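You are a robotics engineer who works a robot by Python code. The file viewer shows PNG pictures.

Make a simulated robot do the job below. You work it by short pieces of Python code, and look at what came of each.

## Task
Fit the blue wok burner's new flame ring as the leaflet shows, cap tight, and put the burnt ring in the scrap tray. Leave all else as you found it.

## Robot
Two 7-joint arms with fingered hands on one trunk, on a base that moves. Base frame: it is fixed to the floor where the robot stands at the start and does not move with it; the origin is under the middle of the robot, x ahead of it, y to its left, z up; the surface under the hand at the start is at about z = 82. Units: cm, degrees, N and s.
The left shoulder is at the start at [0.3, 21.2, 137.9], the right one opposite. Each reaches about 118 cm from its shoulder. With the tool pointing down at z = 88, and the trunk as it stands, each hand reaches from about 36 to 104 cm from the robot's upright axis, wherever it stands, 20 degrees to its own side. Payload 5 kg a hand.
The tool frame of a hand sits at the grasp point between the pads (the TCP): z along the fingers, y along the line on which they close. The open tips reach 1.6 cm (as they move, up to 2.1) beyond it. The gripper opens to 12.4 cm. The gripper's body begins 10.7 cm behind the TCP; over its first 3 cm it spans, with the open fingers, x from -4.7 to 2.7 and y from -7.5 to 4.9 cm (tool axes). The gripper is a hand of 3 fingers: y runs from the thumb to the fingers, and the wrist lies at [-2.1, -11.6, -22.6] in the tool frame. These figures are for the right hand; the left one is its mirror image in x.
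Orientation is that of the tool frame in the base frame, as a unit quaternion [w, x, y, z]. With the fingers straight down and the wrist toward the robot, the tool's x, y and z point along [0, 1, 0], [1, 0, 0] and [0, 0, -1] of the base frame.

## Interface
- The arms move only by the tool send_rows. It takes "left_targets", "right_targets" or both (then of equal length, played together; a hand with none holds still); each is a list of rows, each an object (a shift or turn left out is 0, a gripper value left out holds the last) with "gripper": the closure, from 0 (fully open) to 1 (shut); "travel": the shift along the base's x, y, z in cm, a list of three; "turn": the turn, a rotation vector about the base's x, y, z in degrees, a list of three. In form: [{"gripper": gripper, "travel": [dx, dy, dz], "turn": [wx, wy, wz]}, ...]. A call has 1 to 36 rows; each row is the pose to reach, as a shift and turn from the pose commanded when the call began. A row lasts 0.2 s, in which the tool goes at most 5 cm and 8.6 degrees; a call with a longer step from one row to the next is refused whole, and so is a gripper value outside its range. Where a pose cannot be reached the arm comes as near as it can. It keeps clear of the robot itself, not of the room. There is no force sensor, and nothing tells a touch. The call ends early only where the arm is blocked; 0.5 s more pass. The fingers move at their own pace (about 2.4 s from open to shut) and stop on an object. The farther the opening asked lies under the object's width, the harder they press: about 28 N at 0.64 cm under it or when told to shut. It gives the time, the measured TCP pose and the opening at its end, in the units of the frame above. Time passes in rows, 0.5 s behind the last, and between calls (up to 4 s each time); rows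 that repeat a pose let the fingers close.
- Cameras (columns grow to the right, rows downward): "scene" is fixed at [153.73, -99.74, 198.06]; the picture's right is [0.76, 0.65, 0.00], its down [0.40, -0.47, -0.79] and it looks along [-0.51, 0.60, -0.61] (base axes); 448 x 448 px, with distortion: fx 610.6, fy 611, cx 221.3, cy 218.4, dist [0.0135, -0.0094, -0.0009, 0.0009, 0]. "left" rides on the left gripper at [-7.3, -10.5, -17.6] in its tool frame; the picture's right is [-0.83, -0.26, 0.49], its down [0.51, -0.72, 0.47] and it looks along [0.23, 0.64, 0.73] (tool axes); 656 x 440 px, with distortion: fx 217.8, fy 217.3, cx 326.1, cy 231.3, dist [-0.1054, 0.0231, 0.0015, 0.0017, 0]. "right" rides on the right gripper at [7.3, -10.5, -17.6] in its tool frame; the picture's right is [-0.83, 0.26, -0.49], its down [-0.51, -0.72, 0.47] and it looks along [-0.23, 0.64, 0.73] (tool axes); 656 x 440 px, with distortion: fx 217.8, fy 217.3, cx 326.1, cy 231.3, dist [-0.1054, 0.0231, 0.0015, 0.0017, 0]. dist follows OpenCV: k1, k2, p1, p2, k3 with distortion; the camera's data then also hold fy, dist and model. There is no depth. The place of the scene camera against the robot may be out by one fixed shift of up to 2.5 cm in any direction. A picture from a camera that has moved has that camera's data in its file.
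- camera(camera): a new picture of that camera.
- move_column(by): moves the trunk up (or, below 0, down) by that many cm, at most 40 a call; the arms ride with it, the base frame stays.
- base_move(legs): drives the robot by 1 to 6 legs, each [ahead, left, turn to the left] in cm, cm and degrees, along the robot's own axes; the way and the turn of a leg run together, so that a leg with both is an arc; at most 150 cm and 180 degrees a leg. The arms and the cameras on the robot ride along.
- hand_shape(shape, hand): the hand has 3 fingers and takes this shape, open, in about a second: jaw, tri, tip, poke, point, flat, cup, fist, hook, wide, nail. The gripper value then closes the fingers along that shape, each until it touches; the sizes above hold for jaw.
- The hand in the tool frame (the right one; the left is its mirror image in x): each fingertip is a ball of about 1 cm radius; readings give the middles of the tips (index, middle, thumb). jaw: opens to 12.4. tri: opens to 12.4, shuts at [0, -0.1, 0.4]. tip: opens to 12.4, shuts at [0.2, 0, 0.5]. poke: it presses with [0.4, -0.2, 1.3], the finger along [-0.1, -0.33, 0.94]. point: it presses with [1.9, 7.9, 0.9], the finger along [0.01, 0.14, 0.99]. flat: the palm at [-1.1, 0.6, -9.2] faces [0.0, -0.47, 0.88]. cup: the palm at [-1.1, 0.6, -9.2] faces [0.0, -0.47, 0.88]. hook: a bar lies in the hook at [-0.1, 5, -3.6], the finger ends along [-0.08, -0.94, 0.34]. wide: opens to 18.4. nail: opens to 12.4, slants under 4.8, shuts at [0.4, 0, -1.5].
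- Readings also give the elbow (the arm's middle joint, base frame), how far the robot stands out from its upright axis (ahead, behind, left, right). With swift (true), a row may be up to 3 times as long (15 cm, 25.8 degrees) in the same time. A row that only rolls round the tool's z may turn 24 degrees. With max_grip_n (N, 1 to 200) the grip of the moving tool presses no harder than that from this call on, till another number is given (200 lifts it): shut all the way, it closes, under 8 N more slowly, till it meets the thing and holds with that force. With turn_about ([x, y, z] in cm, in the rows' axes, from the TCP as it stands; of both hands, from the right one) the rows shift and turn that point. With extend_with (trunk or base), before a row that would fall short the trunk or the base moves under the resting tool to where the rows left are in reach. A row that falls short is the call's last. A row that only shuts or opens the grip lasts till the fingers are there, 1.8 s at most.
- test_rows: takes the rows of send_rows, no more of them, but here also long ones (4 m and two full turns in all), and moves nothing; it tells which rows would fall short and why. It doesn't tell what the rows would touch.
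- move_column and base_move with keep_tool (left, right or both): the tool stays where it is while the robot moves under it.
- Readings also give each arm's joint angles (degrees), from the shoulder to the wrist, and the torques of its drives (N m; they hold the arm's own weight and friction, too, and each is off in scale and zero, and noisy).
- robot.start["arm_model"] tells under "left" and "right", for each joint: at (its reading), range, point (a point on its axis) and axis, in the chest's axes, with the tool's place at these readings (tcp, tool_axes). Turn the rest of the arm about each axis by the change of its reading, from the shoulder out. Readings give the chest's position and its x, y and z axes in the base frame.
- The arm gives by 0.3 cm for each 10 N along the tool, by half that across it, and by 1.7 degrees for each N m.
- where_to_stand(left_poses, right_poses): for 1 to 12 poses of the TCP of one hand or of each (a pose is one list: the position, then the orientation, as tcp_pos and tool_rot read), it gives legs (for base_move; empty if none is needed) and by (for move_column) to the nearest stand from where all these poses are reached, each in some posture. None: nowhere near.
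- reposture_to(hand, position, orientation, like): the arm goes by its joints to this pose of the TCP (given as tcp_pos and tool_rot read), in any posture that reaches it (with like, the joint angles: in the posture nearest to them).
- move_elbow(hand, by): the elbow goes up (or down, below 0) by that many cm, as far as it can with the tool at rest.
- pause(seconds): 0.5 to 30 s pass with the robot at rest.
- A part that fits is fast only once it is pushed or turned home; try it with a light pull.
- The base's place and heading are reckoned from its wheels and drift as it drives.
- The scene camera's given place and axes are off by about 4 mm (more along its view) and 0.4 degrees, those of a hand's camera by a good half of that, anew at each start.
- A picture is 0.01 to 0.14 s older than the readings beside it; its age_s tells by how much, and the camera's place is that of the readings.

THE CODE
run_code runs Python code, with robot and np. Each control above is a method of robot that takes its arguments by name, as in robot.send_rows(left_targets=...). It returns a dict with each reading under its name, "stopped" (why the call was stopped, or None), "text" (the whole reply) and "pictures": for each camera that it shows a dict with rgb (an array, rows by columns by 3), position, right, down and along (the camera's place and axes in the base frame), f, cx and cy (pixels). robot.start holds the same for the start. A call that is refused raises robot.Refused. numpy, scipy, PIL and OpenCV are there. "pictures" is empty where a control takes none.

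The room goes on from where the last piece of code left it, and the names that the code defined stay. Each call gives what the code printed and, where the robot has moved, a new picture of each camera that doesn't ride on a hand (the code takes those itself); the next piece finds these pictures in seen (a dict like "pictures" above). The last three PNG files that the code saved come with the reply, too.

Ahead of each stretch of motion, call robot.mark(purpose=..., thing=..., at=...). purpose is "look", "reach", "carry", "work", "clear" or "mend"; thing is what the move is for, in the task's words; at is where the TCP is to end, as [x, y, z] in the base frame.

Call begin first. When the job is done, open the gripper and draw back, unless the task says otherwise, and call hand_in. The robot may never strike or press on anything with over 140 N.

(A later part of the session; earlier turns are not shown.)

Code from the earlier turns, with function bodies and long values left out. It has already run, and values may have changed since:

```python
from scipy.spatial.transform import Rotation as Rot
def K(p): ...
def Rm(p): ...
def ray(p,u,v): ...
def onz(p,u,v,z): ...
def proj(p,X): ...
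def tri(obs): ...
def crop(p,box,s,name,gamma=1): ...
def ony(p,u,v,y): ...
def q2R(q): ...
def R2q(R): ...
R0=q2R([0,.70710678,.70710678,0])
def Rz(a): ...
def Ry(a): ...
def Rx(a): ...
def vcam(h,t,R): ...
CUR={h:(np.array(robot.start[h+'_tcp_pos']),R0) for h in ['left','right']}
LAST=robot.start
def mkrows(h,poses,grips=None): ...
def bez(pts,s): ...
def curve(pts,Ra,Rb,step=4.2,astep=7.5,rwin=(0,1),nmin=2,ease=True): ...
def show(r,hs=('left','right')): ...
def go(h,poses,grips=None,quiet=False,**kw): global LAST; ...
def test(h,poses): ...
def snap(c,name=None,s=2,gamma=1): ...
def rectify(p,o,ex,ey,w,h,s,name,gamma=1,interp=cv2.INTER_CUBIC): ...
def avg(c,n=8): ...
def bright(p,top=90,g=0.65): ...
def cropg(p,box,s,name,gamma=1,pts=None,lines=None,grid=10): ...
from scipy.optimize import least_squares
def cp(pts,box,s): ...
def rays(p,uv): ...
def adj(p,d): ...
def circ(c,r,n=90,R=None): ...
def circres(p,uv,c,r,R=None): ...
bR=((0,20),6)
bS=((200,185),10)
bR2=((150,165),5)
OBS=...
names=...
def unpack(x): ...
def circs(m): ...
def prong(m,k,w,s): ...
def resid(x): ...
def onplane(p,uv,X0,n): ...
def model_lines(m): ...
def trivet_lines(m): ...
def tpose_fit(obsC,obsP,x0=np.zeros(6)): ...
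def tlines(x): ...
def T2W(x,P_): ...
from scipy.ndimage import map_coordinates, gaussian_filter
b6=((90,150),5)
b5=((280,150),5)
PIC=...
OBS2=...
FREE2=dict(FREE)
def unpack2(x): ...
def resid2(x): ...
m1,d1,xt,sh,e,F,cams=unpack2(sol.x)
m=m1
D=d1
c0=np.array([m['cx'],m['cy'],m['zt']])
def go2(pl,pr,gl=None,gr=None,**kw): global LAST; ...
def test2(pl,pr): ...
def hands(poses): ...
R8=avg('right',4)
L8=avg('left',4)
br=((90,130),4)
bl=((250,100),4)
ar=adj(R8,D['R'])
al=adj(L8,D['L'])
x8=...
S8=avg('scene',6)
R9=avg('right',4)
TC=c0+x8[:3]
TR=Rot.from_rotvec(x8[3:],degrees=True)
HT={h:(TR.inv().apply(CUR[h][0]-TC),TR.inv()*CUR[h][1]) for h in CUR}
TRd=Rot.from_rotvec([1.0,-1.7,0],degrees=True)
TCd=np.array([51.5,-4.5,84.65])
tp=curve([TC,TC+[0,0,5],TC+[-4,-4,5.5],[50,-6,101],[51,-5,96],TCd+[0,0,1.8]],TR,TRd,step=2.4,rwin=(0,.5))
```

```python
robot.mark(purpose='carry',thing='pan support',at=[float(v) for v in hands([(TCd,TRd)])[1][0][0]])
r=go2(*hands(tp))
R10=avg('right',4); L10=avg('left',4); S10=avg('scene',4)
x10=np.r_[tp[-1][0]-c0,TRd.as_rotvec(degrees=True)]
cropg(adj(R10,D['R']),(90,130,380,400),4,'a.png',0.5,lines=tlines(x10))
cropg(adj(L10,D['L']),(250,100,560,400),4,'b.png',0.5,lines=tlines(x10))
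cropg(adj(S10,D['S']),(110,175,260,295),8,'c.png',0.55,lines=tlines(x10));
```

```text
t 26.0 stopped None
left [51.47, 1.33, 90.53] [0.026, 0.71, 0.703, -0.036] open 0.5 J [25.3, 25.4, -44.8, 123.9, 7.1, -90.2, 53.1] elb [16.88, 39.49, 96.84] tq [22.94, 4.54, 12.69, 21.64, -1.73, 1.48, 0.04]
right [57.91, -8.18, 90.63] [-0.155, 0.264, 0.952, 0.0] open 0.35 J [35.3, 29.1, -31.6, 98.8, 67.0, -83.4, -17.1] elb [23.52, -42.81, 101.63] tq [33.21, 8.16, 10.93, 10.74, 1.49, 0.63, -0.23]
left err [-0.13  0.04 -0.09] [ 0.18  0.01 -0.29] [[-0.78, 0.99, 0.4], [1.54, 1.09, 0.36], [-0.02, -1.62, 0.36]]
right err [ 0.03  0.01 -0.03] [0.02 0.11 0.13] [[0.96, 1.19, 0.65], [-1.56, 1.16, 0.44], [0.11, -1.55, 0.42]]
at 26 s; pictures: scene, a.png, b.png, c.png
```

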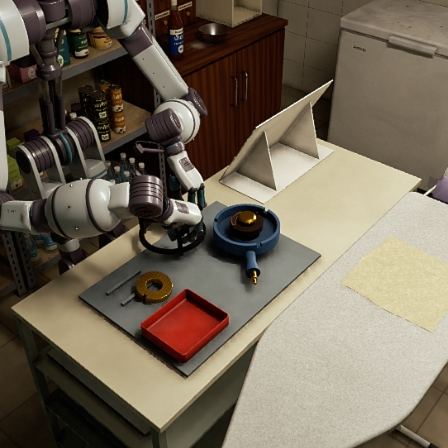

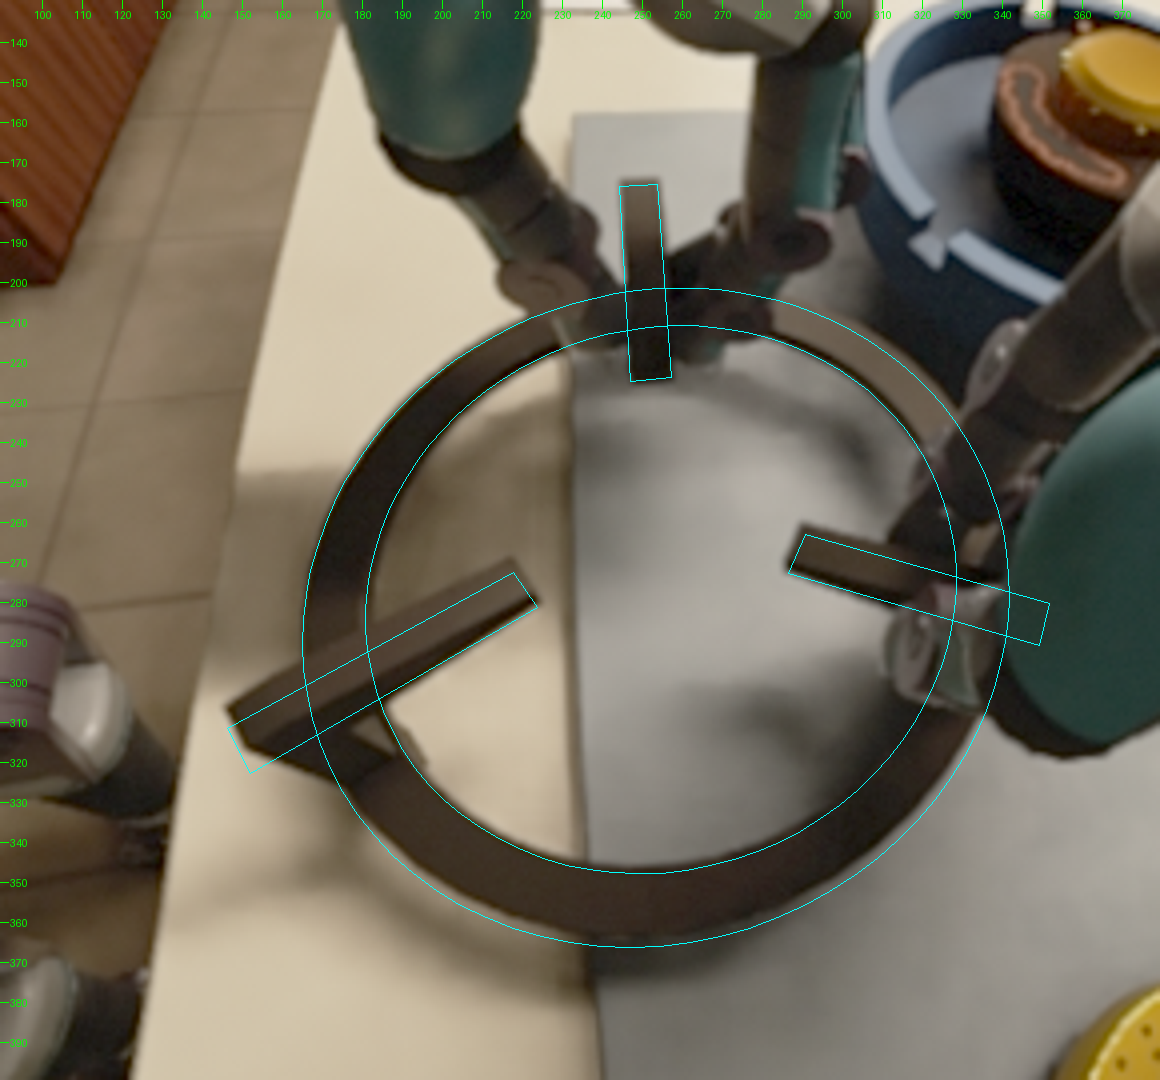

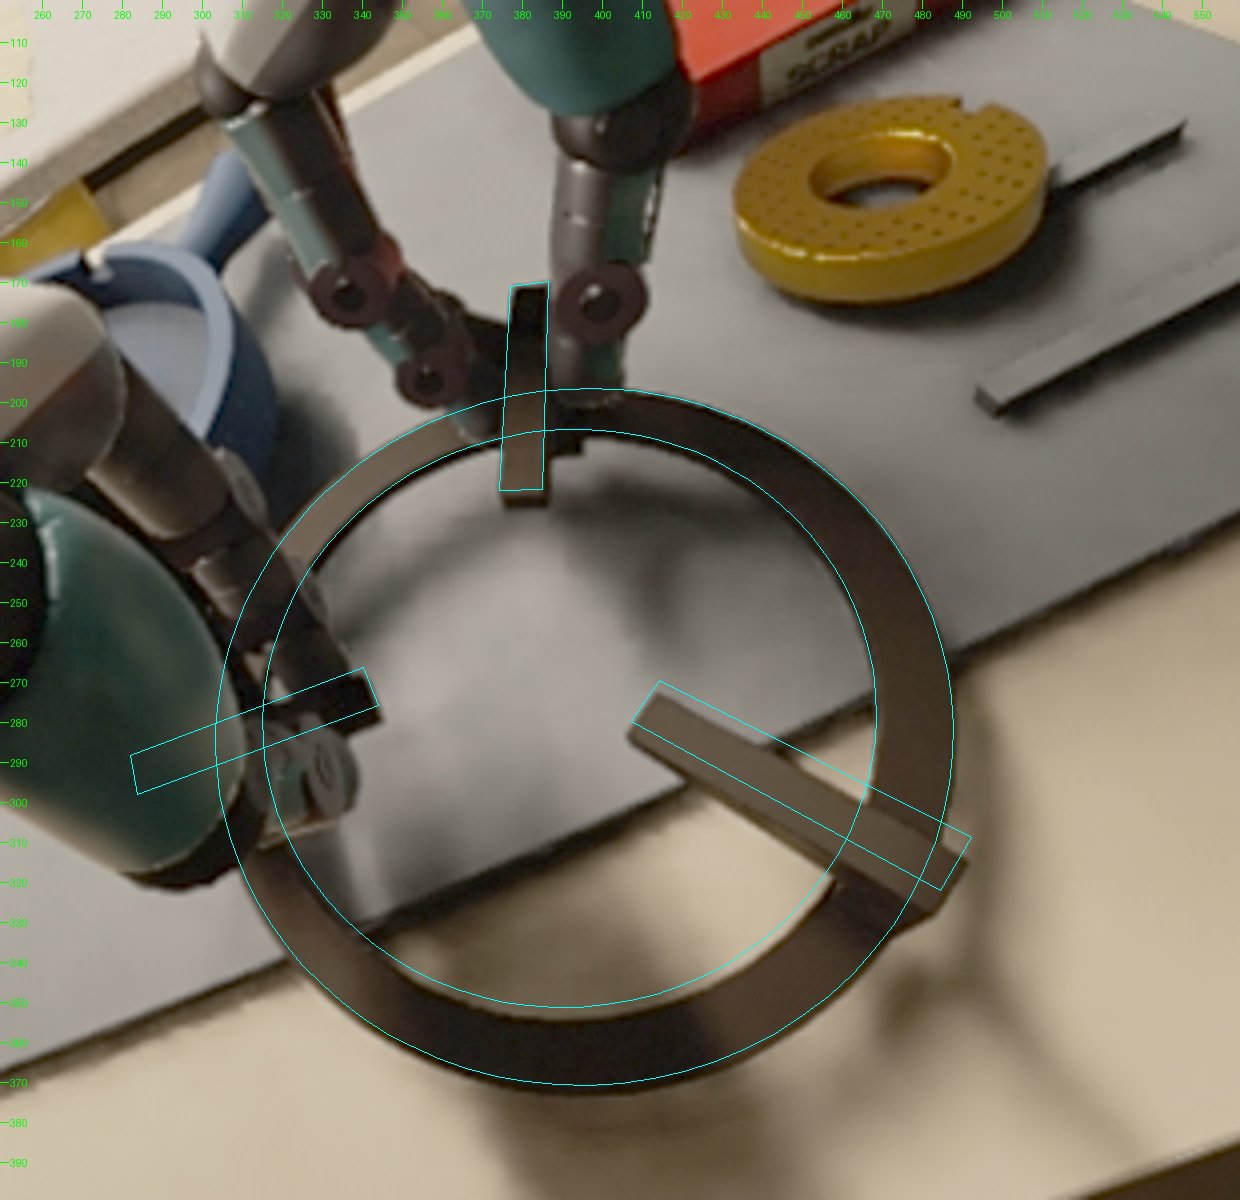

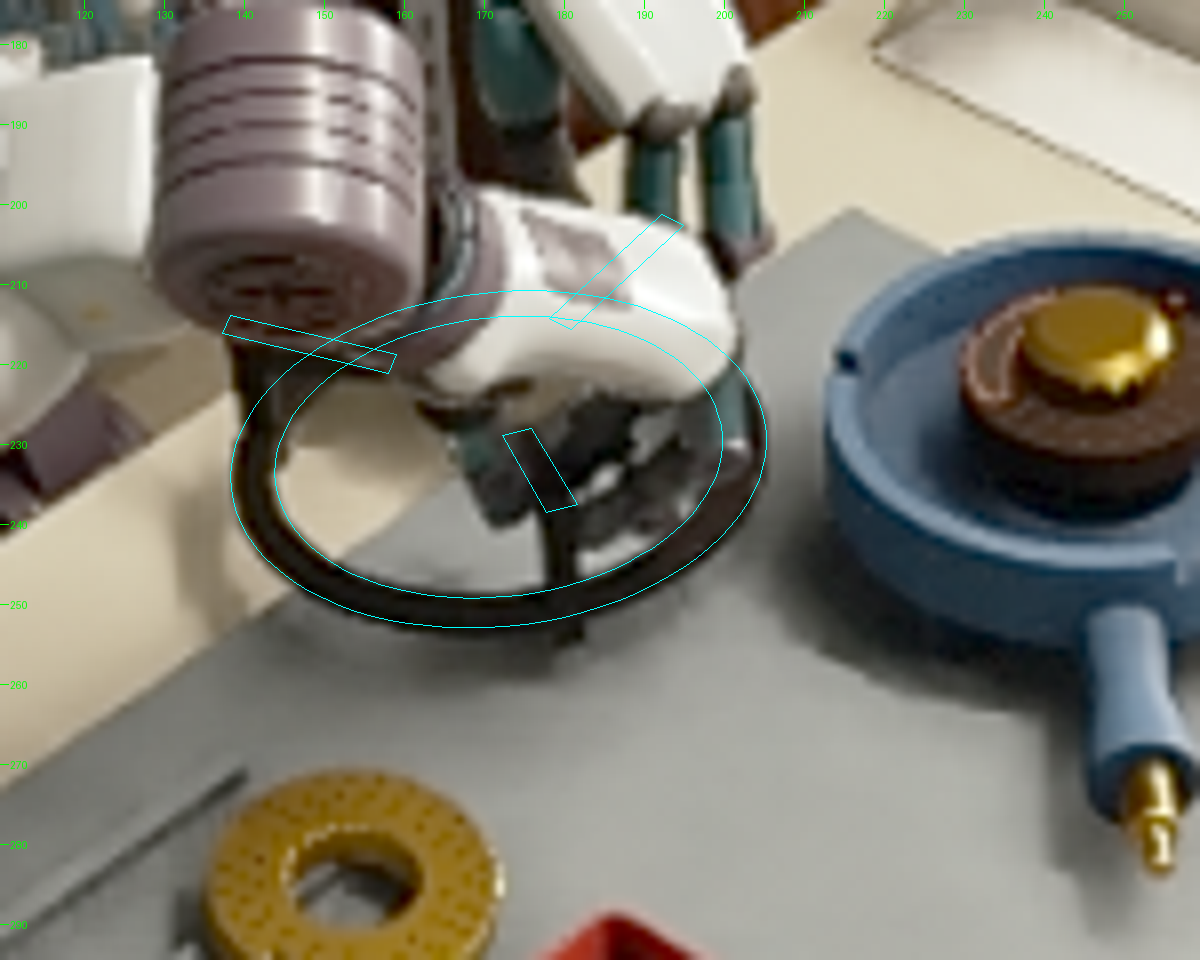

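```python
ar=adj(R10,D['R']); al=adj(L10,D['L'])
for z in (82.6,83.0,83.4,83.8):
    print(z,[onz(ar,*q,z)[:2] for q in cp([(573,115),(573,500),(584,900),(602,1050)],*br)],[onz(al,*q,z)[:2] for q in cp([(5,1068),(400,912),(800,722),(1200,533)],*bl)])
print('rib end',tri([(al,*cp([(1185,121)],*bl)[0]),(cams['R'],*cp([(601,877)],*bR2)[0])]))
print('rib1 end',tri([(al,*cp([(996,402)],*bl)[0]),(cams['R'],*cp([(54,914)],*bR2)[0])]))
print('mat4',tri([(ar,*cp([(572,114)],*br)[0]),(cams['R6'],*cp([(175,630)],*b6)[0]),(cams['S'],*cp([(163,157)],*bS)[0])]))
x10=tpose_fit([(ar,'to',cp([(500,330),(400,400),(320,540),(303,640),(450,895),(630,938),(800,895),(940,775),(800,303),(880,345)],*br)),
(al,'to',cp([(320,497),(400,435),(700,405),(800,460),(900,580),(953,730),(830,995),(700,1075),(580,1095),(400,1052),(270,935)],*bl)),
(al,'ti',cp([(850,590),(876,720),(700,988),(560,1018),(400,975),(320,890)],*bl))],
[(ar,(2,'o',-1),cp([(226,707)],*br)),(ar,(2,'o',1),cp([(248,748)],*br)),(ar,(2,'i',-1),cp([(512,557)],*br)),
(al,(2,'i',1),cp([(657,693)],*bl)),(al,(2,'i',-1),cp([(628,733)],*bl)),(al,(2,'o',1),cp([(968,863)],*bl)),(al,(2,'o',-1),cp([(935,915)],*bl)),(al,(0,'o',1),cp([(511,287)],*bl)),(al,(0,'o',-1),cp([(547,282)],*bl))],x10)
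for k in range(3): print(k,T2W(x10,c0+Rz(m['th']+120*k).apply([9.3,0,-1.5])))
```

```text
82.6 [array([48.35, 19.37]), array([48.29, -0.3 ]), array([ 48.11, -12.6 ]), array([ 48.31, -16.26])] [array([48.55, 17.21]), array([48.31,  2.3 ]), array([ 48.42, -10.41]), array([ 48.1 , -22.25])]
83.0 [array([48.4 , 18.88]), array([48.34, -0.51]), array([ 48.17, -12.63]), array([ 48.36, -16.24])] [array([48.44, 16.88]), array([48.21,  2.2 ]), array([ 48.31, -10.32]), array([ 47.99, -21.99])]
83.4 [array([48.46, 18.38]), array([48.4 , -0.72]), array([ 48.22, -12.66]), array([ 48.42, -16.22])] [array([48.32, 16.55]), array([48.1 ,  2.09]), array([ 48.2 , -10.23]), array([ 47.89, -21.72])]
83.8 [array([48.51, 17.89]), array([48.45, -0.93]), array([ 48.28, -12.69]), array([ 48.47, -16.2 ])] [array([48.21, 16.21]), array([47.99,  1.98]), array([ 48.09, -10.15]), array([ 47.79, -21.45])]
rib end (array([ 59.67, -32.54,  83.88]), [array([-0.1, -0. ]), array([0., 0.])])
rib1 end (array([ 53.75, -20.42,  83.9 ]), [array([-0.1, -0. ]), array([-0. ,  0.1])])
mat4 (array([48.48, 18.46, 83.29]), [array([0.5, 0.5]), array([-0.7, -0.4]), array([-0.,  0.])])
pose [-17.31 -12.88  -4.39   0.63  -2.69  -0.81] rms 1.0605981490528162
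0 [59.39 -9.12 85.32]
1 [51.65  5.   85.11]
2 [43.3  -8.77 84.57]
at 26 s; pictures: none, as the robot has not moved
```

```python
cc=tp[-1][0]
r=go2(*hands([(cc-[0,0,z],TRd) for z in (0.7,1.4,1.85,2.05)]))
HSET={h:CUR[h] for h in CUR}
cap=np.array([68.72,8.56,92.7])
for h in ('left','right'):
    y0=0 if h=='left' else 60
    for sg in (1,-1):
        ps=[(CUR[h][0]+[0,0,10],CUR[h][1]),(cap+[0,0,5],Rz(y0)*R0),(cap,Rz(y0)*R0)]+[(cap,Rz(y0+sg*15*i)*R0) for i in range(1,12)]
        # keep the other hand out of the way in the test
        o='right' if h=='left' else 'left'; ot=np.array([55,-35,105.]) if o=='right' else np.array([55,45,125.])
        po=[(CUR[o][0]+[0,0,10],CUR[o][1])]+[(ot,R0)]*(len(ps)-1)
        t=robot.test_rows(**{h+'_targets':mkrows(h,ps),o+'_targets':mkrows(o,po)})
        print(h,sg,'row k>=4: yaw',y0,'+',sg*15,'*(k-3)\n',t['text'])
```

```text
t 27.3 stopped None
left [51.51, 1.17, 88.79] [0.026, 0.71, 0.702, -0.036] open 0.55 J [24.2, 25.5, -45.3, 122.6, 6.1, -88.1, 53.2] elb [16.09, 39.33, 96.49] tq [21.3, 8.42, 13.31, 16.87, -2.51, 0.72, -0.04]
right [58.14, -8.24, 88.69] [-0.155, 0.267, 0.951, 0.0] open 0.33 J [34.5, 28.9, -31.9, 97.1, 66.4, -81.8, -18.5] elb [22.66, -42.53, 101.42] tq [29.23, 8.18, 7.75, 10.34, 1.8, -0.48, -0.54]
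left err [-0.09 -0.12  0.22] [ 0.18  0.01 -0.37] [[-0.85, 0.91, 0.38], [1.55, 1.02, 0.39], [-0.02, -1.62, 0.36]]
right err [ 0.26 -0.05  0.08] [-0.03  0.12 -0.22] [[1.94, 0.75, 0.53], [-1.64, 1.11, 0.37], [0.4, -1.74, 0.42]]
left 1 row k>=4: yaw 0 + 15 *(k-3)
 left hand would fall short: row 11, 12, 13, 14 (row 11: joint 6, 7 at its end (1 is at the shoulder); short by 0.1 cm and 3.0 degrees; another posture of the arm reaches the last pose; with extend_with the robot looks for a place from which the rows are in reach)
left fingertips at the last pose, as now bent (base frame): [[68.1, 9.5, 92.3], [67.3, 7.2, 92.3], [70.3, 8.1, 92.4]]
right fingertips at the last pose, as now bent (base frame): [[55.9, -33.1, 104.5], [56.2, -36.6, 104.6], [53.4, -34.6, 104.6]]
left -1 row k>=4: yaw 0 + -15 *(k-3)
 every row is in reach
left fingertips at the last pose, as now bent (base frame): [[67.7, 9.0, 92.3], [68.2, 6.7, 92.3], [70.3, 8.9, 92.4]]
right fingertips at the last pose, as now bent (base frame): [[55.9, -33.1, 104.5], [56.2, -36.6, 104.6], [53.4, -34.6, 104.6]]
right 1 row k>=4: yaw 60 + 15 *(k-3)
 every row is in reach
left fingertips at the last pose, as now bent (base frame): [[55.9, 44.1, 124.6], [56.0, 46.5, 124.6], [53.4, 44.9, 124.7]]
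right fingertips at the last pose, as now bent (base frame): [[69.6, 6.7, 92.2], [66.9, 8.9, 92.3], [70.3, 9.5, 92.3]]
right -1 row k>=4: yaw 60 + -15 *(k-3)
 every row is in reach
left fingertips at the last pose, as now bent (base frame): [[55.9, 44.1, 124.6], [56.0, 46.5, 124.6], [53.4, 44.9, 124.7]]
right fingertips at the last pose, as now bent (base frame): [[70.4, 7.3, 92.2], [67.0, 7.9, 92.3], [69.6, 10.1, 92.3]]
at 27 s; pictures: scene
```

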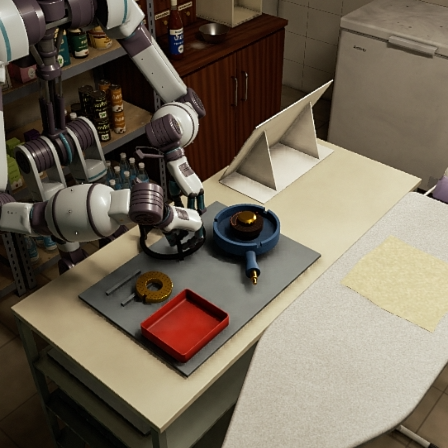

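```python
def pad(a,n): return list(a)+[a[-1]]*(n-len(a))
tl,Rl_=CUR['left']; tr,Rr_=CUR['right']
capo=np.array([-0.25,0.1,0.0])   # cap axis in the right tool frame
def cappose(yaw,z,c=None):
    c=cap if c is None else c
    R=Rz(yaw)*R0; t=np.array([c[0],c[1],z])-R.apply(capo); return (t,R)
pre=cappose(-60,97.2)
pl=[(tl,Rl_)]+curve([tl,tl+[0,0,10],[44,8,100],[42,19,96]],Rl_,R0,step=3,rwin=(.2,1))
pr=[(tr,Rr_)]+curve([tr,tr-Rr_.apply([0,0,12]),[60,-6,104],[69,8,104],pre[0]],Rr_,pre[1],step=3,rwin=(.22,.95))
n=max(len(pl),len(pr)); print(len(pl),len(pr)); pl=pad(pl,n);pr=pad(pr,n)
for a,b in zip(pl,pr): print(a[0],b[0],np.round((b[1]*R0.inv()).as_rotvec(degrees=True)))
test2(pl,pr)
```

```text
11 21
[51.6   1.29 88.57] [57.88 -8.19 88.61] [13. 13. 58.]
[51.53  1.36 90.17] [58.34 -8.29 90.17] [13. 13. 58.]
[50.99  1.88 92.99] [59.12 -8.29 93.02] [13. 13. 58.]
[49.86  3.08 95.39] [59.8  -7.95 95.53] [13. 13. 57.]
[48.34  4.94 97.04] [60.18 -7.56 96.84] [12. 12. 49.]
[46.73  7.23 97.87] [60.6  -7.   98.06] [12. 12. 42.]
[45.25  9.75 98.07] [61.06 -6.24 99.17] [11. 11. 35.]
[44.   12.38 97.82] [ 61.57  -5.32 100.1 ] [10. 10. 27.]
[42.99 15.07 97.24] [ 62.13  -4.25 100.85] [ 9.  9. 20.]
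[42.25 17.78 96.43] [ 62.72  -3.1  101.41] [ 9.  9. 13.]
[42. 19. 96.] [ 63.34  -1.89 101.8 ] [8. 8. 5.]
[42. 19. 96.] [ 63.98  -0.65 102.04] [ 7.  7. -2.]
[42. 19. 96.] [ 64.63   0.61 102.13] [ 6.  6. -9.]
[42. 19. 96.] [ 65.29   1.86 102.1 ] [  5.   5. -17.]
[42. 19. 96.] [ 65.95   3.1  101.93] [  5.   5. -24.]
[42. 19. 96.] [ 66.61   4.31 101.64] [  4.   4. -31.]
[42. 19. 96.] [ 67.25   5.49 101.19] [  3.   3. -39.]
[42. 19. 96.] [ 67.85   6.61 100.56] [  2.   2. -46.]
[42. 19. 96.] [68.38  7.6  99.71] [  1.   1. -53.]
[42. 19. 96.] [68.78  8.42 98.47] [ -0.  -0. -60.]
[42. 19. 96.] [68.89  8.77 97.2 ] [ -0.  -0. -60.]
every row is in reach
left fingertips at the last pose, as now bent (base frame): [[42.9, 18.1, 95.6], [43.0, 20.5, 95.6], [40.4, 18.9, 95.7]]
right fingertips at the last pose, as now bent (base frame): [[71.0, 9.0, 96.7], [68.1, 7.0, 96.8], [68.5, 10.5, 96.8]]
at 27 s; pictures: scene
```

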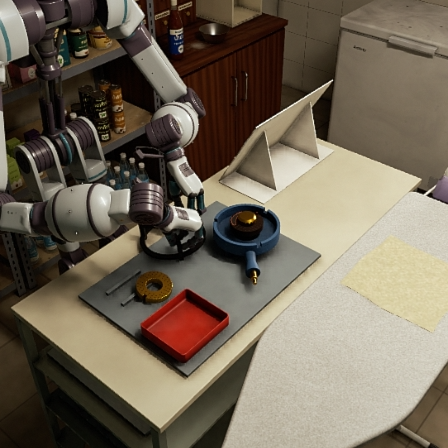

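```python
robot.mark(purpose='clear',thing='pan support',at=[float(v) for v in pr[3][0]])
gr=[.75]*4+list(np.linspace(.72,.38,n-4))
r=go2(pl[:4],pr[:4],[.75]*4,gr[:4]) if False else None
r=robot.send_rows(left_targets=[{'gripper':.75}],right_targets=[{'gripper':.75}]); show(r)
robot.mark(purpose='reach',thing='cap',at=[68.7,8.6,92.7])
r=go2(pl[1:],pr[1:],[.75]*(n-1),gr[1:])
R11=avg('right',8); L11=avg('left',8); S11=avg('scene',6)
def blines(m,sh=(0.03,-0.01)):
    C=circs(m); return [circ(np.array(C[k][0])+[sh[0],sh[1],0],C[k][1]) for k in ['ro','cf']]
cropg(adj(R11,D['R']),(220,200,380,380),7,'a.png',0.5,lines=blines(m))
cropg(adj(L11,D['L']),(270,60,430,190),8,'b.png',0.5,lines=blines(m));
```

```text
t 28.8 stopped None
left [51.64, 1.1, 88.55] [0.025, 0.708, 0.705, -0.038] open 3.0 J [24.1, 25.4, -45.2, 122.2, 6.2, -87.9, 53.2] elb [16.09, 39.33, 96.49] tq [20.06, 3.76, 10.66, 20.0, -0.79, 1.13, 0.12]
right [57.89, -8.12, 88.63] [-0.156, 0.264, 0.952, 0.0] open 3.12 J [34.4, 28.9, -32.0, 97.3, 66.5, -81.7, -18.7] elb [23.01, -42.72, 101.16] tq [30.63, 8.07, 9.65, 10.18, 1.14, 0.83, -0.33]
t 33.4 stopped None
left [42.1, 18.97, 95.99] [0.001, 0.707, 0.707, -0.001] open 3.0 J [11.9, 48.4, -30.3, 143.5, 16.4, -89.4, 53.2] elb [6.37, 55.33, 104.94] tq [12.41, 24.42, 11.93, 18.2, -0.92, 1.27, 0.16]
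right [69.05, 8.75, 97.17] [-0.001, 0.966, 0.258, 0.001] open 7.54 J [77.9, 7.2, -86.8, 81.1, 43.2, -112.6, 128.6] elb [45.63, -23.8, 122.85] tq [42.42, -3.34, 13.6, 2.5, -1.14, -0.61, -0.26]
left err [ 0.1  -0.03 -0.01] [-0.16  0.   -0.  ] [[-0.74, 2.5, 0.57], [1.59, 2.55, 0.5], [-0.04, -2.53, 0.37]]
right err [ 0.16 -0.02 -0.03] [ 0.14 -0.08 -0.09] [[0.87, 4.78, 0.53], [-1.63, 4.8, 0.52], [0.01, -4.93, 0.32]]
at 33 s; pictures: scene, a.png, b.png
```

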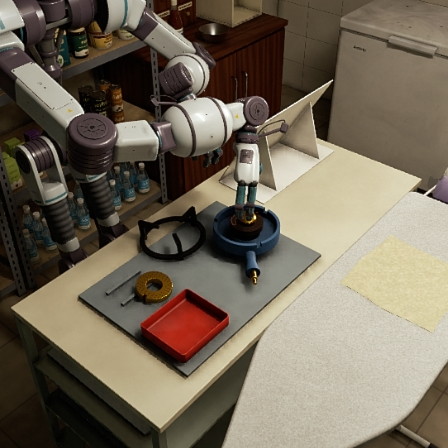

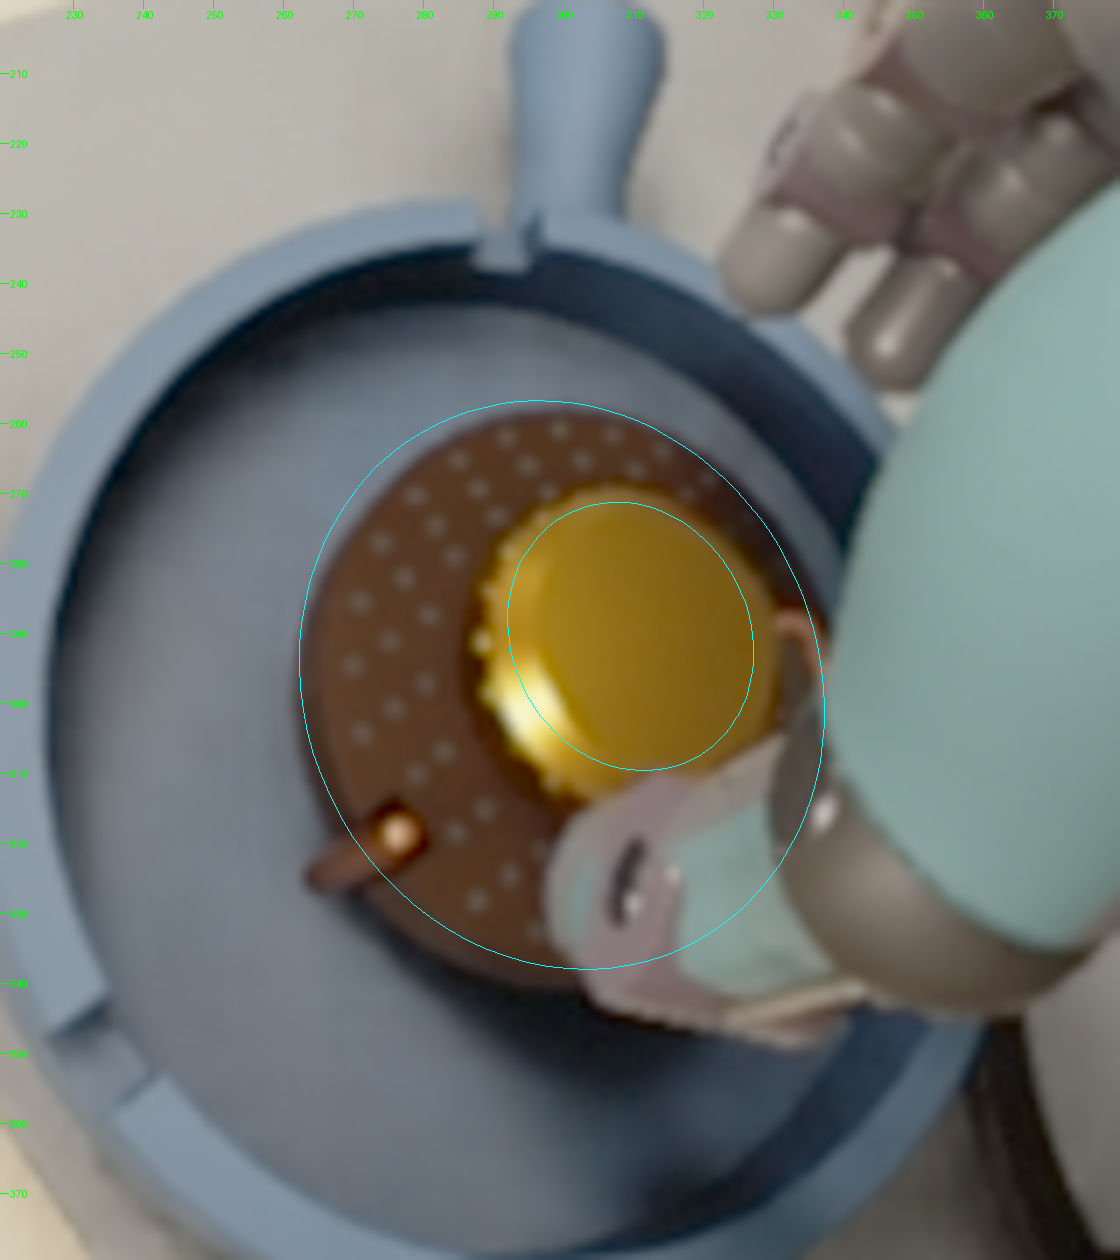

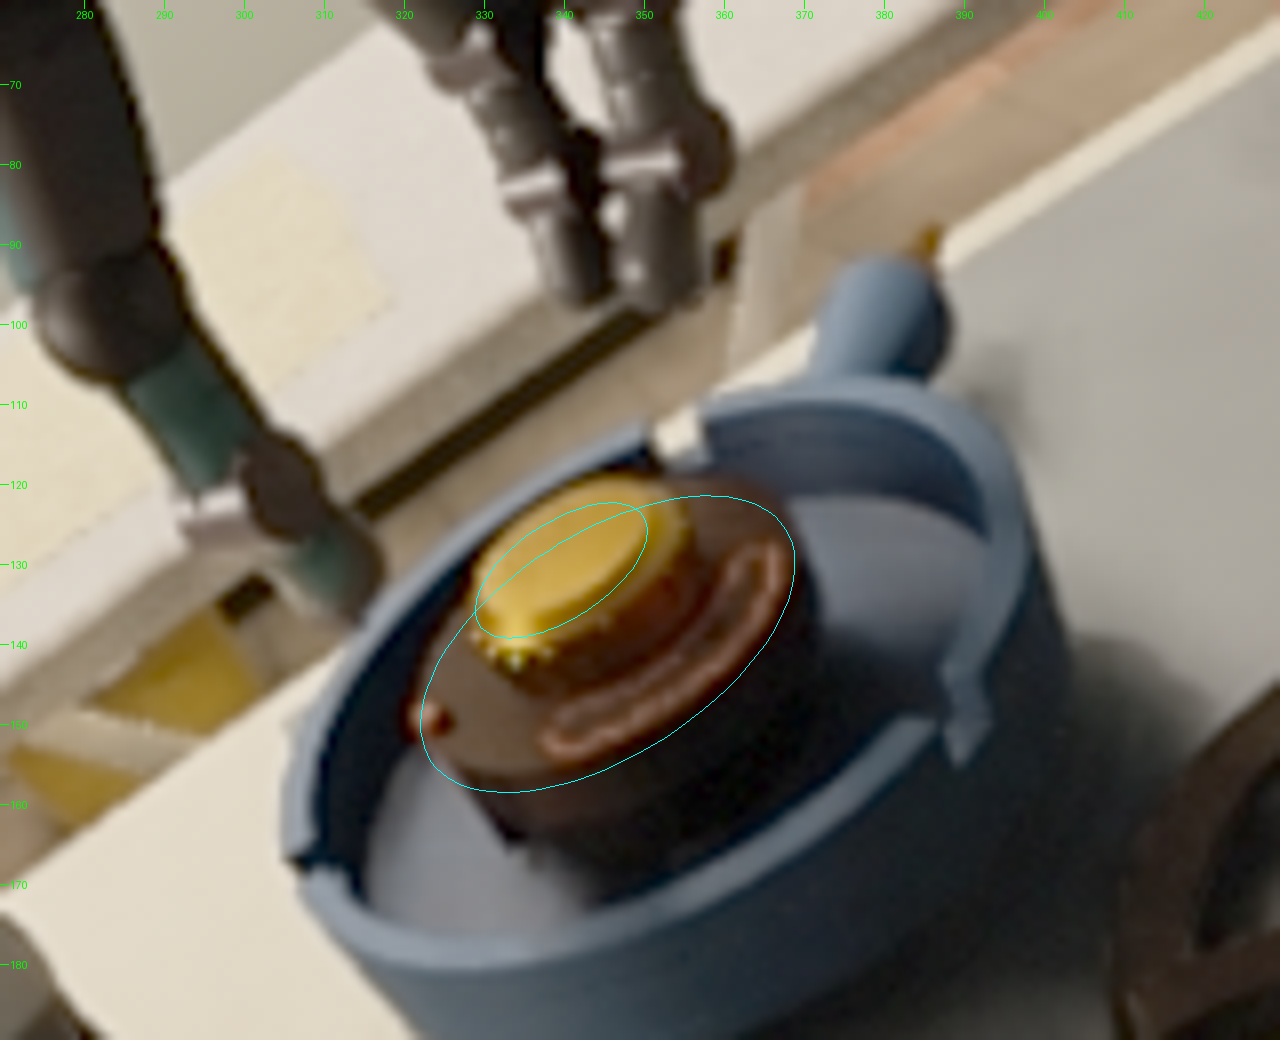

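```python
def refine(p,uv,c,r,R=None,w=1.3):
    C=proj(p,circ(c,r,361,R)); out=[]; img=p.get('f32',p['rgb'].astype(np.float32))
    for q in uv:
        i=np.argmin(((C[:-1]-q)**2).sum(1)); t=C[i+1]-C[i-1 if i else -2]; t/=np.linalg.norm(t); n=np.array([-t[1],t[0]])
        s=np.arange(-w-.5,w+.51,.1); pr=0
        for k in (-1.5,-.5,.5,1.5):
            P_=q+s[:,None]*n+k*t
            pr=pr+np.stack([map_coordinates(img[...,ch],[P_[:,1],P_[:,0]],order=3,mode='nearest',prefilter=False) for ch in range(3)],1)
        g=np.linalg.norm(pr[10:]-pr[:-10],axis=1); j=np.argmax(g)
        out.append(q+s[j+5]*n if 0<j<len(g)-1 else q)
    return np.array(out)
b11=((220,200),7); bl11=((270,60),8)
PIC.update({'R11':(R11,'R',1),'L11':(L11,'L',1),'R8':(R8,'R',1),'L8':(L8,'L',1),'S11':(S11,'S',1),'L10':(L10,'L',1)})
NEW=[('R11','ro',cp([(560,408),(450,432),(360,530),(315,660),(335,780),(420,925),(520,975),(700,465),(770,540)],*b11)),
('R11','cg',cp([(483,641),(490,692),(487,592),(552,780),(508,550),(537,518)],*b11)),
('R11','bo',cp([(400,202),(250,255),(100,395),(10,545),(620,222),(800,340),(150,1165)],*b11)),
('R11','bi',cp([(420,243),(280,290),(130,430),(50,680),(75,930),(600,252),(750,335),(250,1175),(450,1250)],*b11)),
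('L11','ro',cp([(700,473),(780,500),(793,560),(740,660),(640,740),(520,775),(440,755),(425,660)],*bl11)),
('L11','cf',cp([(625,478),(657,510),(620,575),(530,618),(478,595),(500,535),(560,492)],*bl11)),
('L11','bo',cp([(282,820),(310,700),(420,560),(600,440),(800,375),(930,385),(1015,470),(1010,620),(900,785),(750,890),(500,967),(380,955)],*bl11)),
('L11','bi',cp([(310,820),(350,680),(450,555),(800,403),(930,420),(985,520),(960,630),(850,775),(700,870),(500,937),(390,925)],*bl11)),
('R8','bo',cp([(760,430),(560,450),(420,540),(480,1015),(660,1062),(850,1005),(970,880)],*br)),
('R8','bi',cp([(750,450),(560,470),(500,980),(660,1007),(830,950),(930,850)],*br)),
('R8','cf',cp([(690,560),(630,580),(600,650),(625,700),(680,718),(740,695),(767,635),(745,580)],*br)),
('R8','cg',cp([(592,692),(610,717),(634,736),(665,745),(697,742),(726,732),(751,714),(770,689),(780,635)],*br)),
('L8','bo',cp([(850,445),(960,550),(1028,700),(450,505),(375,620),(450,945)],*bl)),
('L8','bi',cp([(900,520),(980,680),(470,520),(385,660)],*bl)),
('L8','ro',cp([(640,517),(740,545),(810,630),(520,575),(480,670),(530,780)],*bl)),
('R5','bi',cp([(0,850),(200,848),(400,822),(560,765),(665,660)],*bR)),('R5','bo',cp([(0,898),(200,898),(400,872),(600,790),(730,650)],*bR)),
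('L5','bo',cp([(800,213),(950,280),(1080,420),(1155,610)],*b5)),('L5','bi',cp([(780,240),(920,300),(1030,420),(1095,600)],*b5)),
('R6','bo',cp([(550,1150),(750,1212),(950,1150),(1100,1000)],*b6)),('R6','bi',cp([(580,1105),(750,1155),(930,1105),(1070,975)],*b6)),
('L10','no',cp([(900,96),(790,130),(735,195),(770,245),(860,257),(980,228),(1045,165),(1020,115)],*bl)),
('L10','ni',cp([(900,130),(830,150),(808,182),(860,209),(930,192),(955,155)],*bl))]
FREE2['pin']=FREE2['pin'][:3]+[('R11',cp([(397,832)],*b11)),('L11',cp([(427,718)],*bl11)),('R8',cp([(673,522)],*br)),('L8',cp([(490,727)],*bl))]
FREE2['rib2e']=[('L10',cp([(1185,121)],*bl)),('R',cp([(601,877)],*bR2))]
FREE2['rib1e']=[('L10',cp([(996,402)],*bl)),('R',cp([(54,914)],*bR2))]
keys=list(names)+['zo','bo','bi']; m.update(zo=90.29,bo=9.75,bi=8.8)
_circs=circs if '_circs' not in globals() else _circs
def circs(m):
    C=_circs(m)
    if 'zo' in m: c=[m['cx'],m['cy'],m['zo']]; C['bo']=(c,m['bo'],None); C['bi']=(c,m['bi'],None)
    return C
raw=list(OBS)+OBS2[len(OBS):]+NEW if 'raw' not in globals() else raw
OBS2=[]
for c,n_,uv in raw:
    p=adj(PIC[c][0],D[PIC[c][1]]); ce,rad,R=circs(m)[n_]
    if PIC[c][2] and n_ in('to','ti'): ce=c0+xt[:3];R=Rot.from_rotvec(xt[3:],degrees=True)
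    OBS2.append((c,n_,uv if n_=='cg' else refine(p,uv,ce,rad,R)))
fk=list(FREE2); pk=list(PIC)
F0=[tri([(PIC[c][0],*uv[0]) for c,uv in FREE2[k]])[0] for k in fk]
x0=np.r_[[m[k] for k in keys],D['L'],D['R'],D['S'],xt,0,0,np.zeros(6*len(pk)),np.ravel(F0)]
sol=least_squares(resid2,x0,loss='soft_l1',max_nfev=12); m2,d2,xt2,sh,e,F,cams=unpack2(sol.x)
sd=np.sqrt(np.diag(np.linalg.inv(sol.jac.T@sol.jac)))
print({k:(round(float(v),2),round(float(s),2)) for (k,v),s in zip(m2.items(),sd)}); print(d2); print('xt',xt2,'sh',sh); print(dict(zip(pk,e))); print(dict(zip(fk,F))); print(np.sqrt(np.mean(sol.fun**2)),np.abs(sol.fun).max())
print(LAST['robot x, y, heading'],LAST['chest position'],LAST['chest axes'])
```

```text
{'cx': (68.8, 0.1), 'cy': (8.81, 0.08), 'zt': (90.77, 0.21), 'Ro': (9.81, 0.03), 'Ri': (8.21, 0.02), 'th': (-30.26, 0.21), 'po': (9.79, 0.03), 'pz': (95.58, 0.21), 'pw': (1.09, 0.03), 'pi': (3.66, 0.02), 'piz': (94.44, 0.21), 'zr': (90.98, 0.21), 'rr': (4.8, 0.02), 'zb': (89.31, 0.22), 'zc': (93.03, 0.21), 'rcf': (2.14, 0.01), 'zg': (92.32, 0.21), 'rcg': (2.64, 0.01), 'nx': (62.92, 0.11), 'ny': (-22.84, 0.09), 'nz': (85.24, 0.23), 'ntx': (1.24, 0.91), 'nty': (6.0, 0.93), 'nri': (2.19, 0.03), 'zo': (89.99, 0.21), 'bo': (9.62, 0.03), 'bi': (8.69, 0.03)}
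{'L': array([ 0.2 , -0.16,  0.13, -0.03, -0.01, -0.08]), 'R': array([-0.03, -0.09,  0.4 , -0.09, -0.01,  0.1 ]), 'S': array([-0.77, -1.15, -0.51, -0.11, -0.26, -0.33])}
xt [-0.69  2.38  0.63  2.25  3.51 -0.07] sh [-0.08 -0.08]
{'L': array([-0.01,  0.02,  0.14, -0.  , -0.15,  0.02]), 'L1': array([ 0.  , -0.  , -0.01,  0.03,  0.07, -0.01]), 'R': array([-0.01, -0.03, -0.  ,  0.1 , -0.12,  0.06]), 'S': array([ 0.  ,  0.  , -0.  , -0.01, -0.  , -0.04]), 'L2': array([-0., -0., -0.,  0., -0., -0.]), 'L3': array([-0.  , -0.03,  0.  ,  0.07, -0.  , -0.02]), 'L5': array([ 0.02, -0.01, -0.1 , -0.01,  0.04, -0.02]), 'R5': array([-0.01,  0.01, -0.01, -0.03, -0.01, -0.04]), 'R6': array([ 0.08, -0.03, -0.  ,  0.01,  0.34,  0.  ]), 'S5': array([-0.  , -0.  , -0.  , -0.  , -0.01, -0.01]), 'R11': array([-0.16,  0.03,  0.  , -0.06, -0.08,  0.  ]), 'L11': array([ 0.01,  0.02,  0.01, -0.37,  0.03,  0.02]), 'R8': array([ 0.02,  0.02,  0.02, -0.02,  0.04, -0.01]), 'L8': array([-0.  , -0.03, -0.02,  0.05,  0.02, -0.02]), 'S11': array([ 0., -0., -0., -0., -0.,  0.]), 'L10': array([-0.01,  0.02,  0.02, -0.04, -0.06,  0.02])}
{'rib1a': array([ 54.16, -32.27,  83.08]), 'rib2a': array([ 60.4 , -32.34,  82.86]), 'notch': array([ 64.05, -26.89,  84.2 ]), 'trayNL': array([ 71.91, -18.67,  85.25]), 'trayFL': array([ 86.25, -18.97,  85.45]), 'trayNR': array([ 71.48, -35.58,  85.59]), 'noz': array([84.03, -6.03, 86.34]), 'mat': array([89.04, 19.28, 82.1 ]), 'pin': array([68.76, 13.28, 91.51]), 'mat4': array([48.24, 18.98, 82.51]), 'rib2e': array([ 59.79, -32.26,  83.6 ]), 'rib1e': array([ 53.84, -20.13,  83.71])}
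1.1620675124624993 6.855094689184757
[0.17, -0.21, 0.1] [-1.64, -0.04, 138.04] [[0.993, -0.0001, -0.1185], [0.0001, 1.0, 0.0002], [0.1185, -0.0002, 0.993]]
at 33 s; pictures: none, as the robot has not moved
```

```python
m=m2; D=d2; c0=np.array([m['cx'],m['cy'],m['zt']])
cap=np.array([68.55,8.68,92.65])
ps=[cappose(-60,z) for z in (96.0,94.2,93.0,92.65,92.65,92.65)]
r=go('right',ps,grips=[.38,.38,.40,.42,1,1]); print(r['right_fingertips'])
def capfit(tips,rad=None):
    T=np.array(tips)[:,:2]; s=least_squares(lambda x:np.linalg.norm(T-x[:2],axis=1)-x[2],[0,0,3.5]); return s.x
print(capfit(r['right_fingertips']))
R12=avg('right',8); L12=avg('left',8)
tips=np.array(r['right_tcp_pos'])+q2R(r['right_tool_rot']).apply(r['right_fingertips']); print(tips)
cropg(adj(R12,D['R']),(230,190,390,350),7,'a.png',0.5,lines=blines(m,sh),pts=tips)
cropg(adj(L12,D['L']),(290,85,410,175),10,'b.png',0.5,pts=tips);
```

```text
t 35.4 stopped None
right [68.85, 9.03, 92.67] [-0.001, 0.966, 0.258, 0.001] open 4.49 J [77.8, 6.4, -92.0, 78.6, 45.0, -107.7, 131.2] elb [45.46, -23.0, 122.3] tq [39.3, -1.2, 11.87, 0.12, -0.9, -0.81, -0.34]
err 0.19 0.19
[[0.89, 3.17, 0.4], [-1.48, 3.25, 0.44], [0.03, -3.07, 0.29]]
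[-0.4   0.17  3.27]
[[71.2   6.73 92.27]
 [69.19  5.48 92.22]
 [67.35 11.71 92.38]]
at 35 s; pictures: scene, a.png, b.png
```

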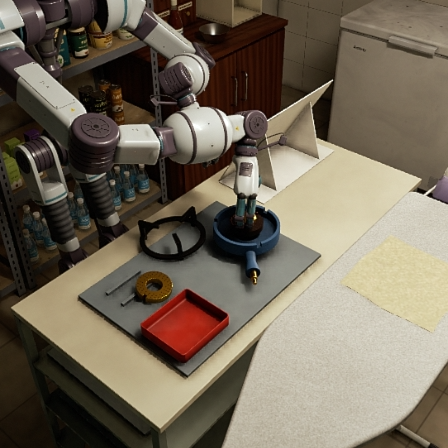

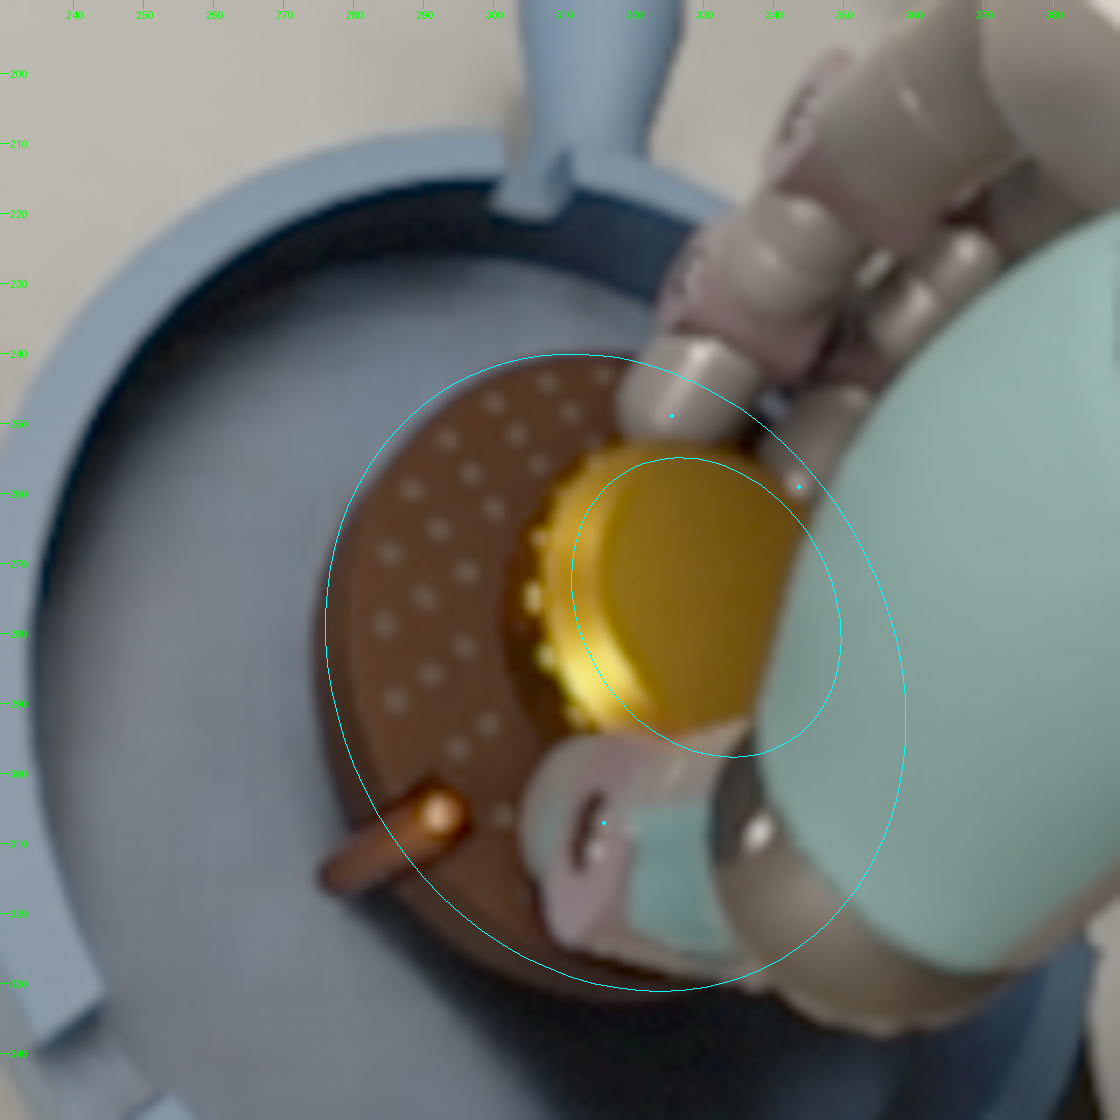

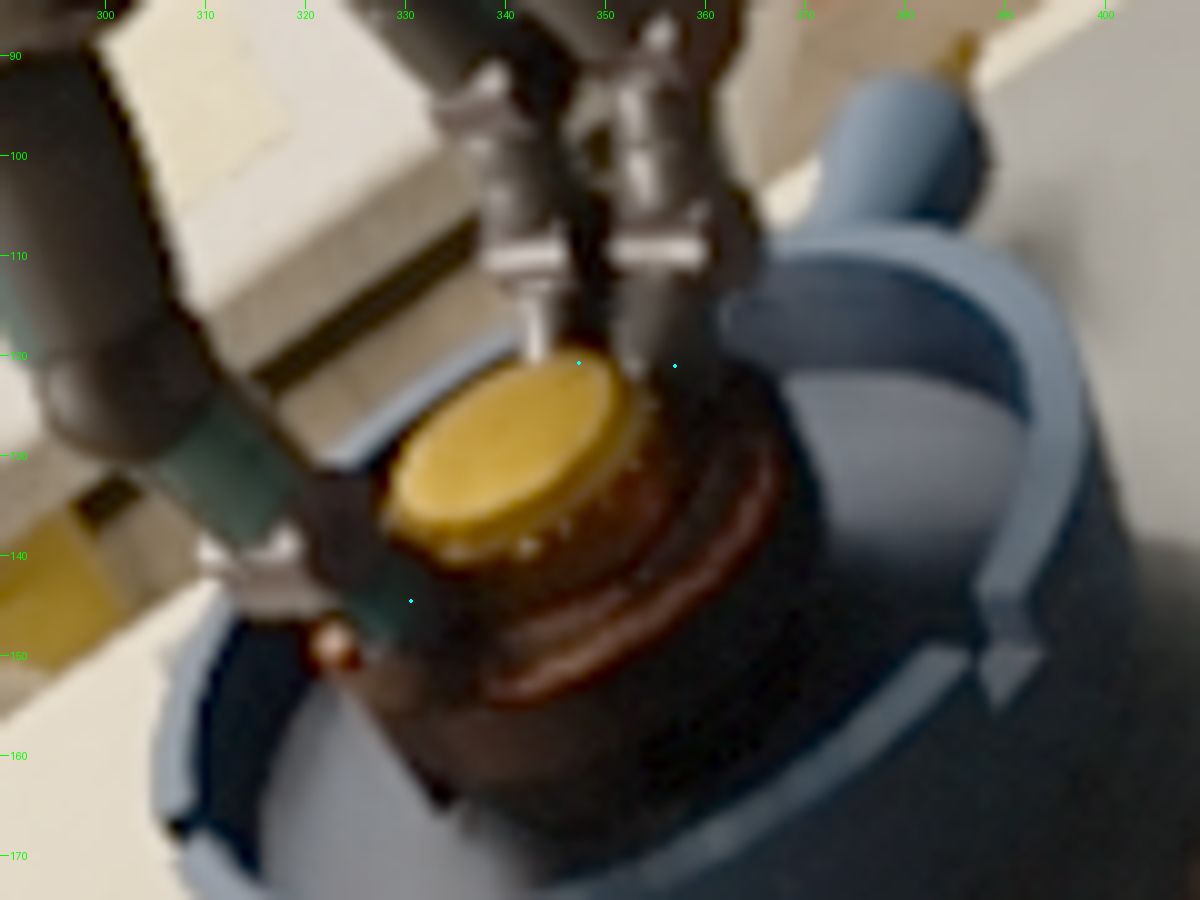

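```python
capo=np.array([-0.36,0.17,0]); cap=np.array([68.5,8.62,92.65])
robot.mark(purpose='work',thing='cap',at=[68.7,8.7,92.7])
ps=[cappose(y,92.68) for y in (-57,-52,-46,-40,-34,-30)]
r=go('right',ps); print(r['right_fingertips'],capfit(r['right_fingertips']))
def state(r,h='right'):
    R=q2R(r[h+'_tool_rot']); cf=capfit(r[h+'_fingertips'])
    print('axis',np.array(r[h+'_tcp_pos'])+R.apply([cf[0],cf[1],0]),'pos err',np.array(r[h+'_tcp_pos'])-CUR[h][0],'rot err',(R*CUR[h][1].inv()).as_rotvec(degrees=True),'fit',cf)
state(r)
R13=avg('right',6); L13=avg('left',6)
cropg(adj(R13,D['R']),(230,190,390,350),7,'a.png',0.5)
cropg(adj(L13,D['L']),(290,85,410,175),10,'b.png',0.5);
```

```text
t 37.1 stopped None
right [68.5, 9.03, 92.86] [0.0, 0.866, 0.5, 0.002] open 4.44 J [81.4, 13.2, -98.1, 89.7, 40.1, -92.1, 112.1] elb [45.86, -28.63, 124.89] tq [39.6, 0.1, 12.96, -0.16, -0.95, -0.6, -0.42]
err 0.18 0.23
[[0.99, 3.34, 0.47], [-1.55, 3.25, 0.5], [0.1, -3.01, 0.28]] [-0.17  0.27  3.29]
axis [68.64  8.75 92.86] pos err [-0.03  0.01  0.18] rot err [ 0.11 -0.2   0.  ] fit [-0.17  0.27  3.29]
at 37 s; pictures: scene, a.png, b.png
```

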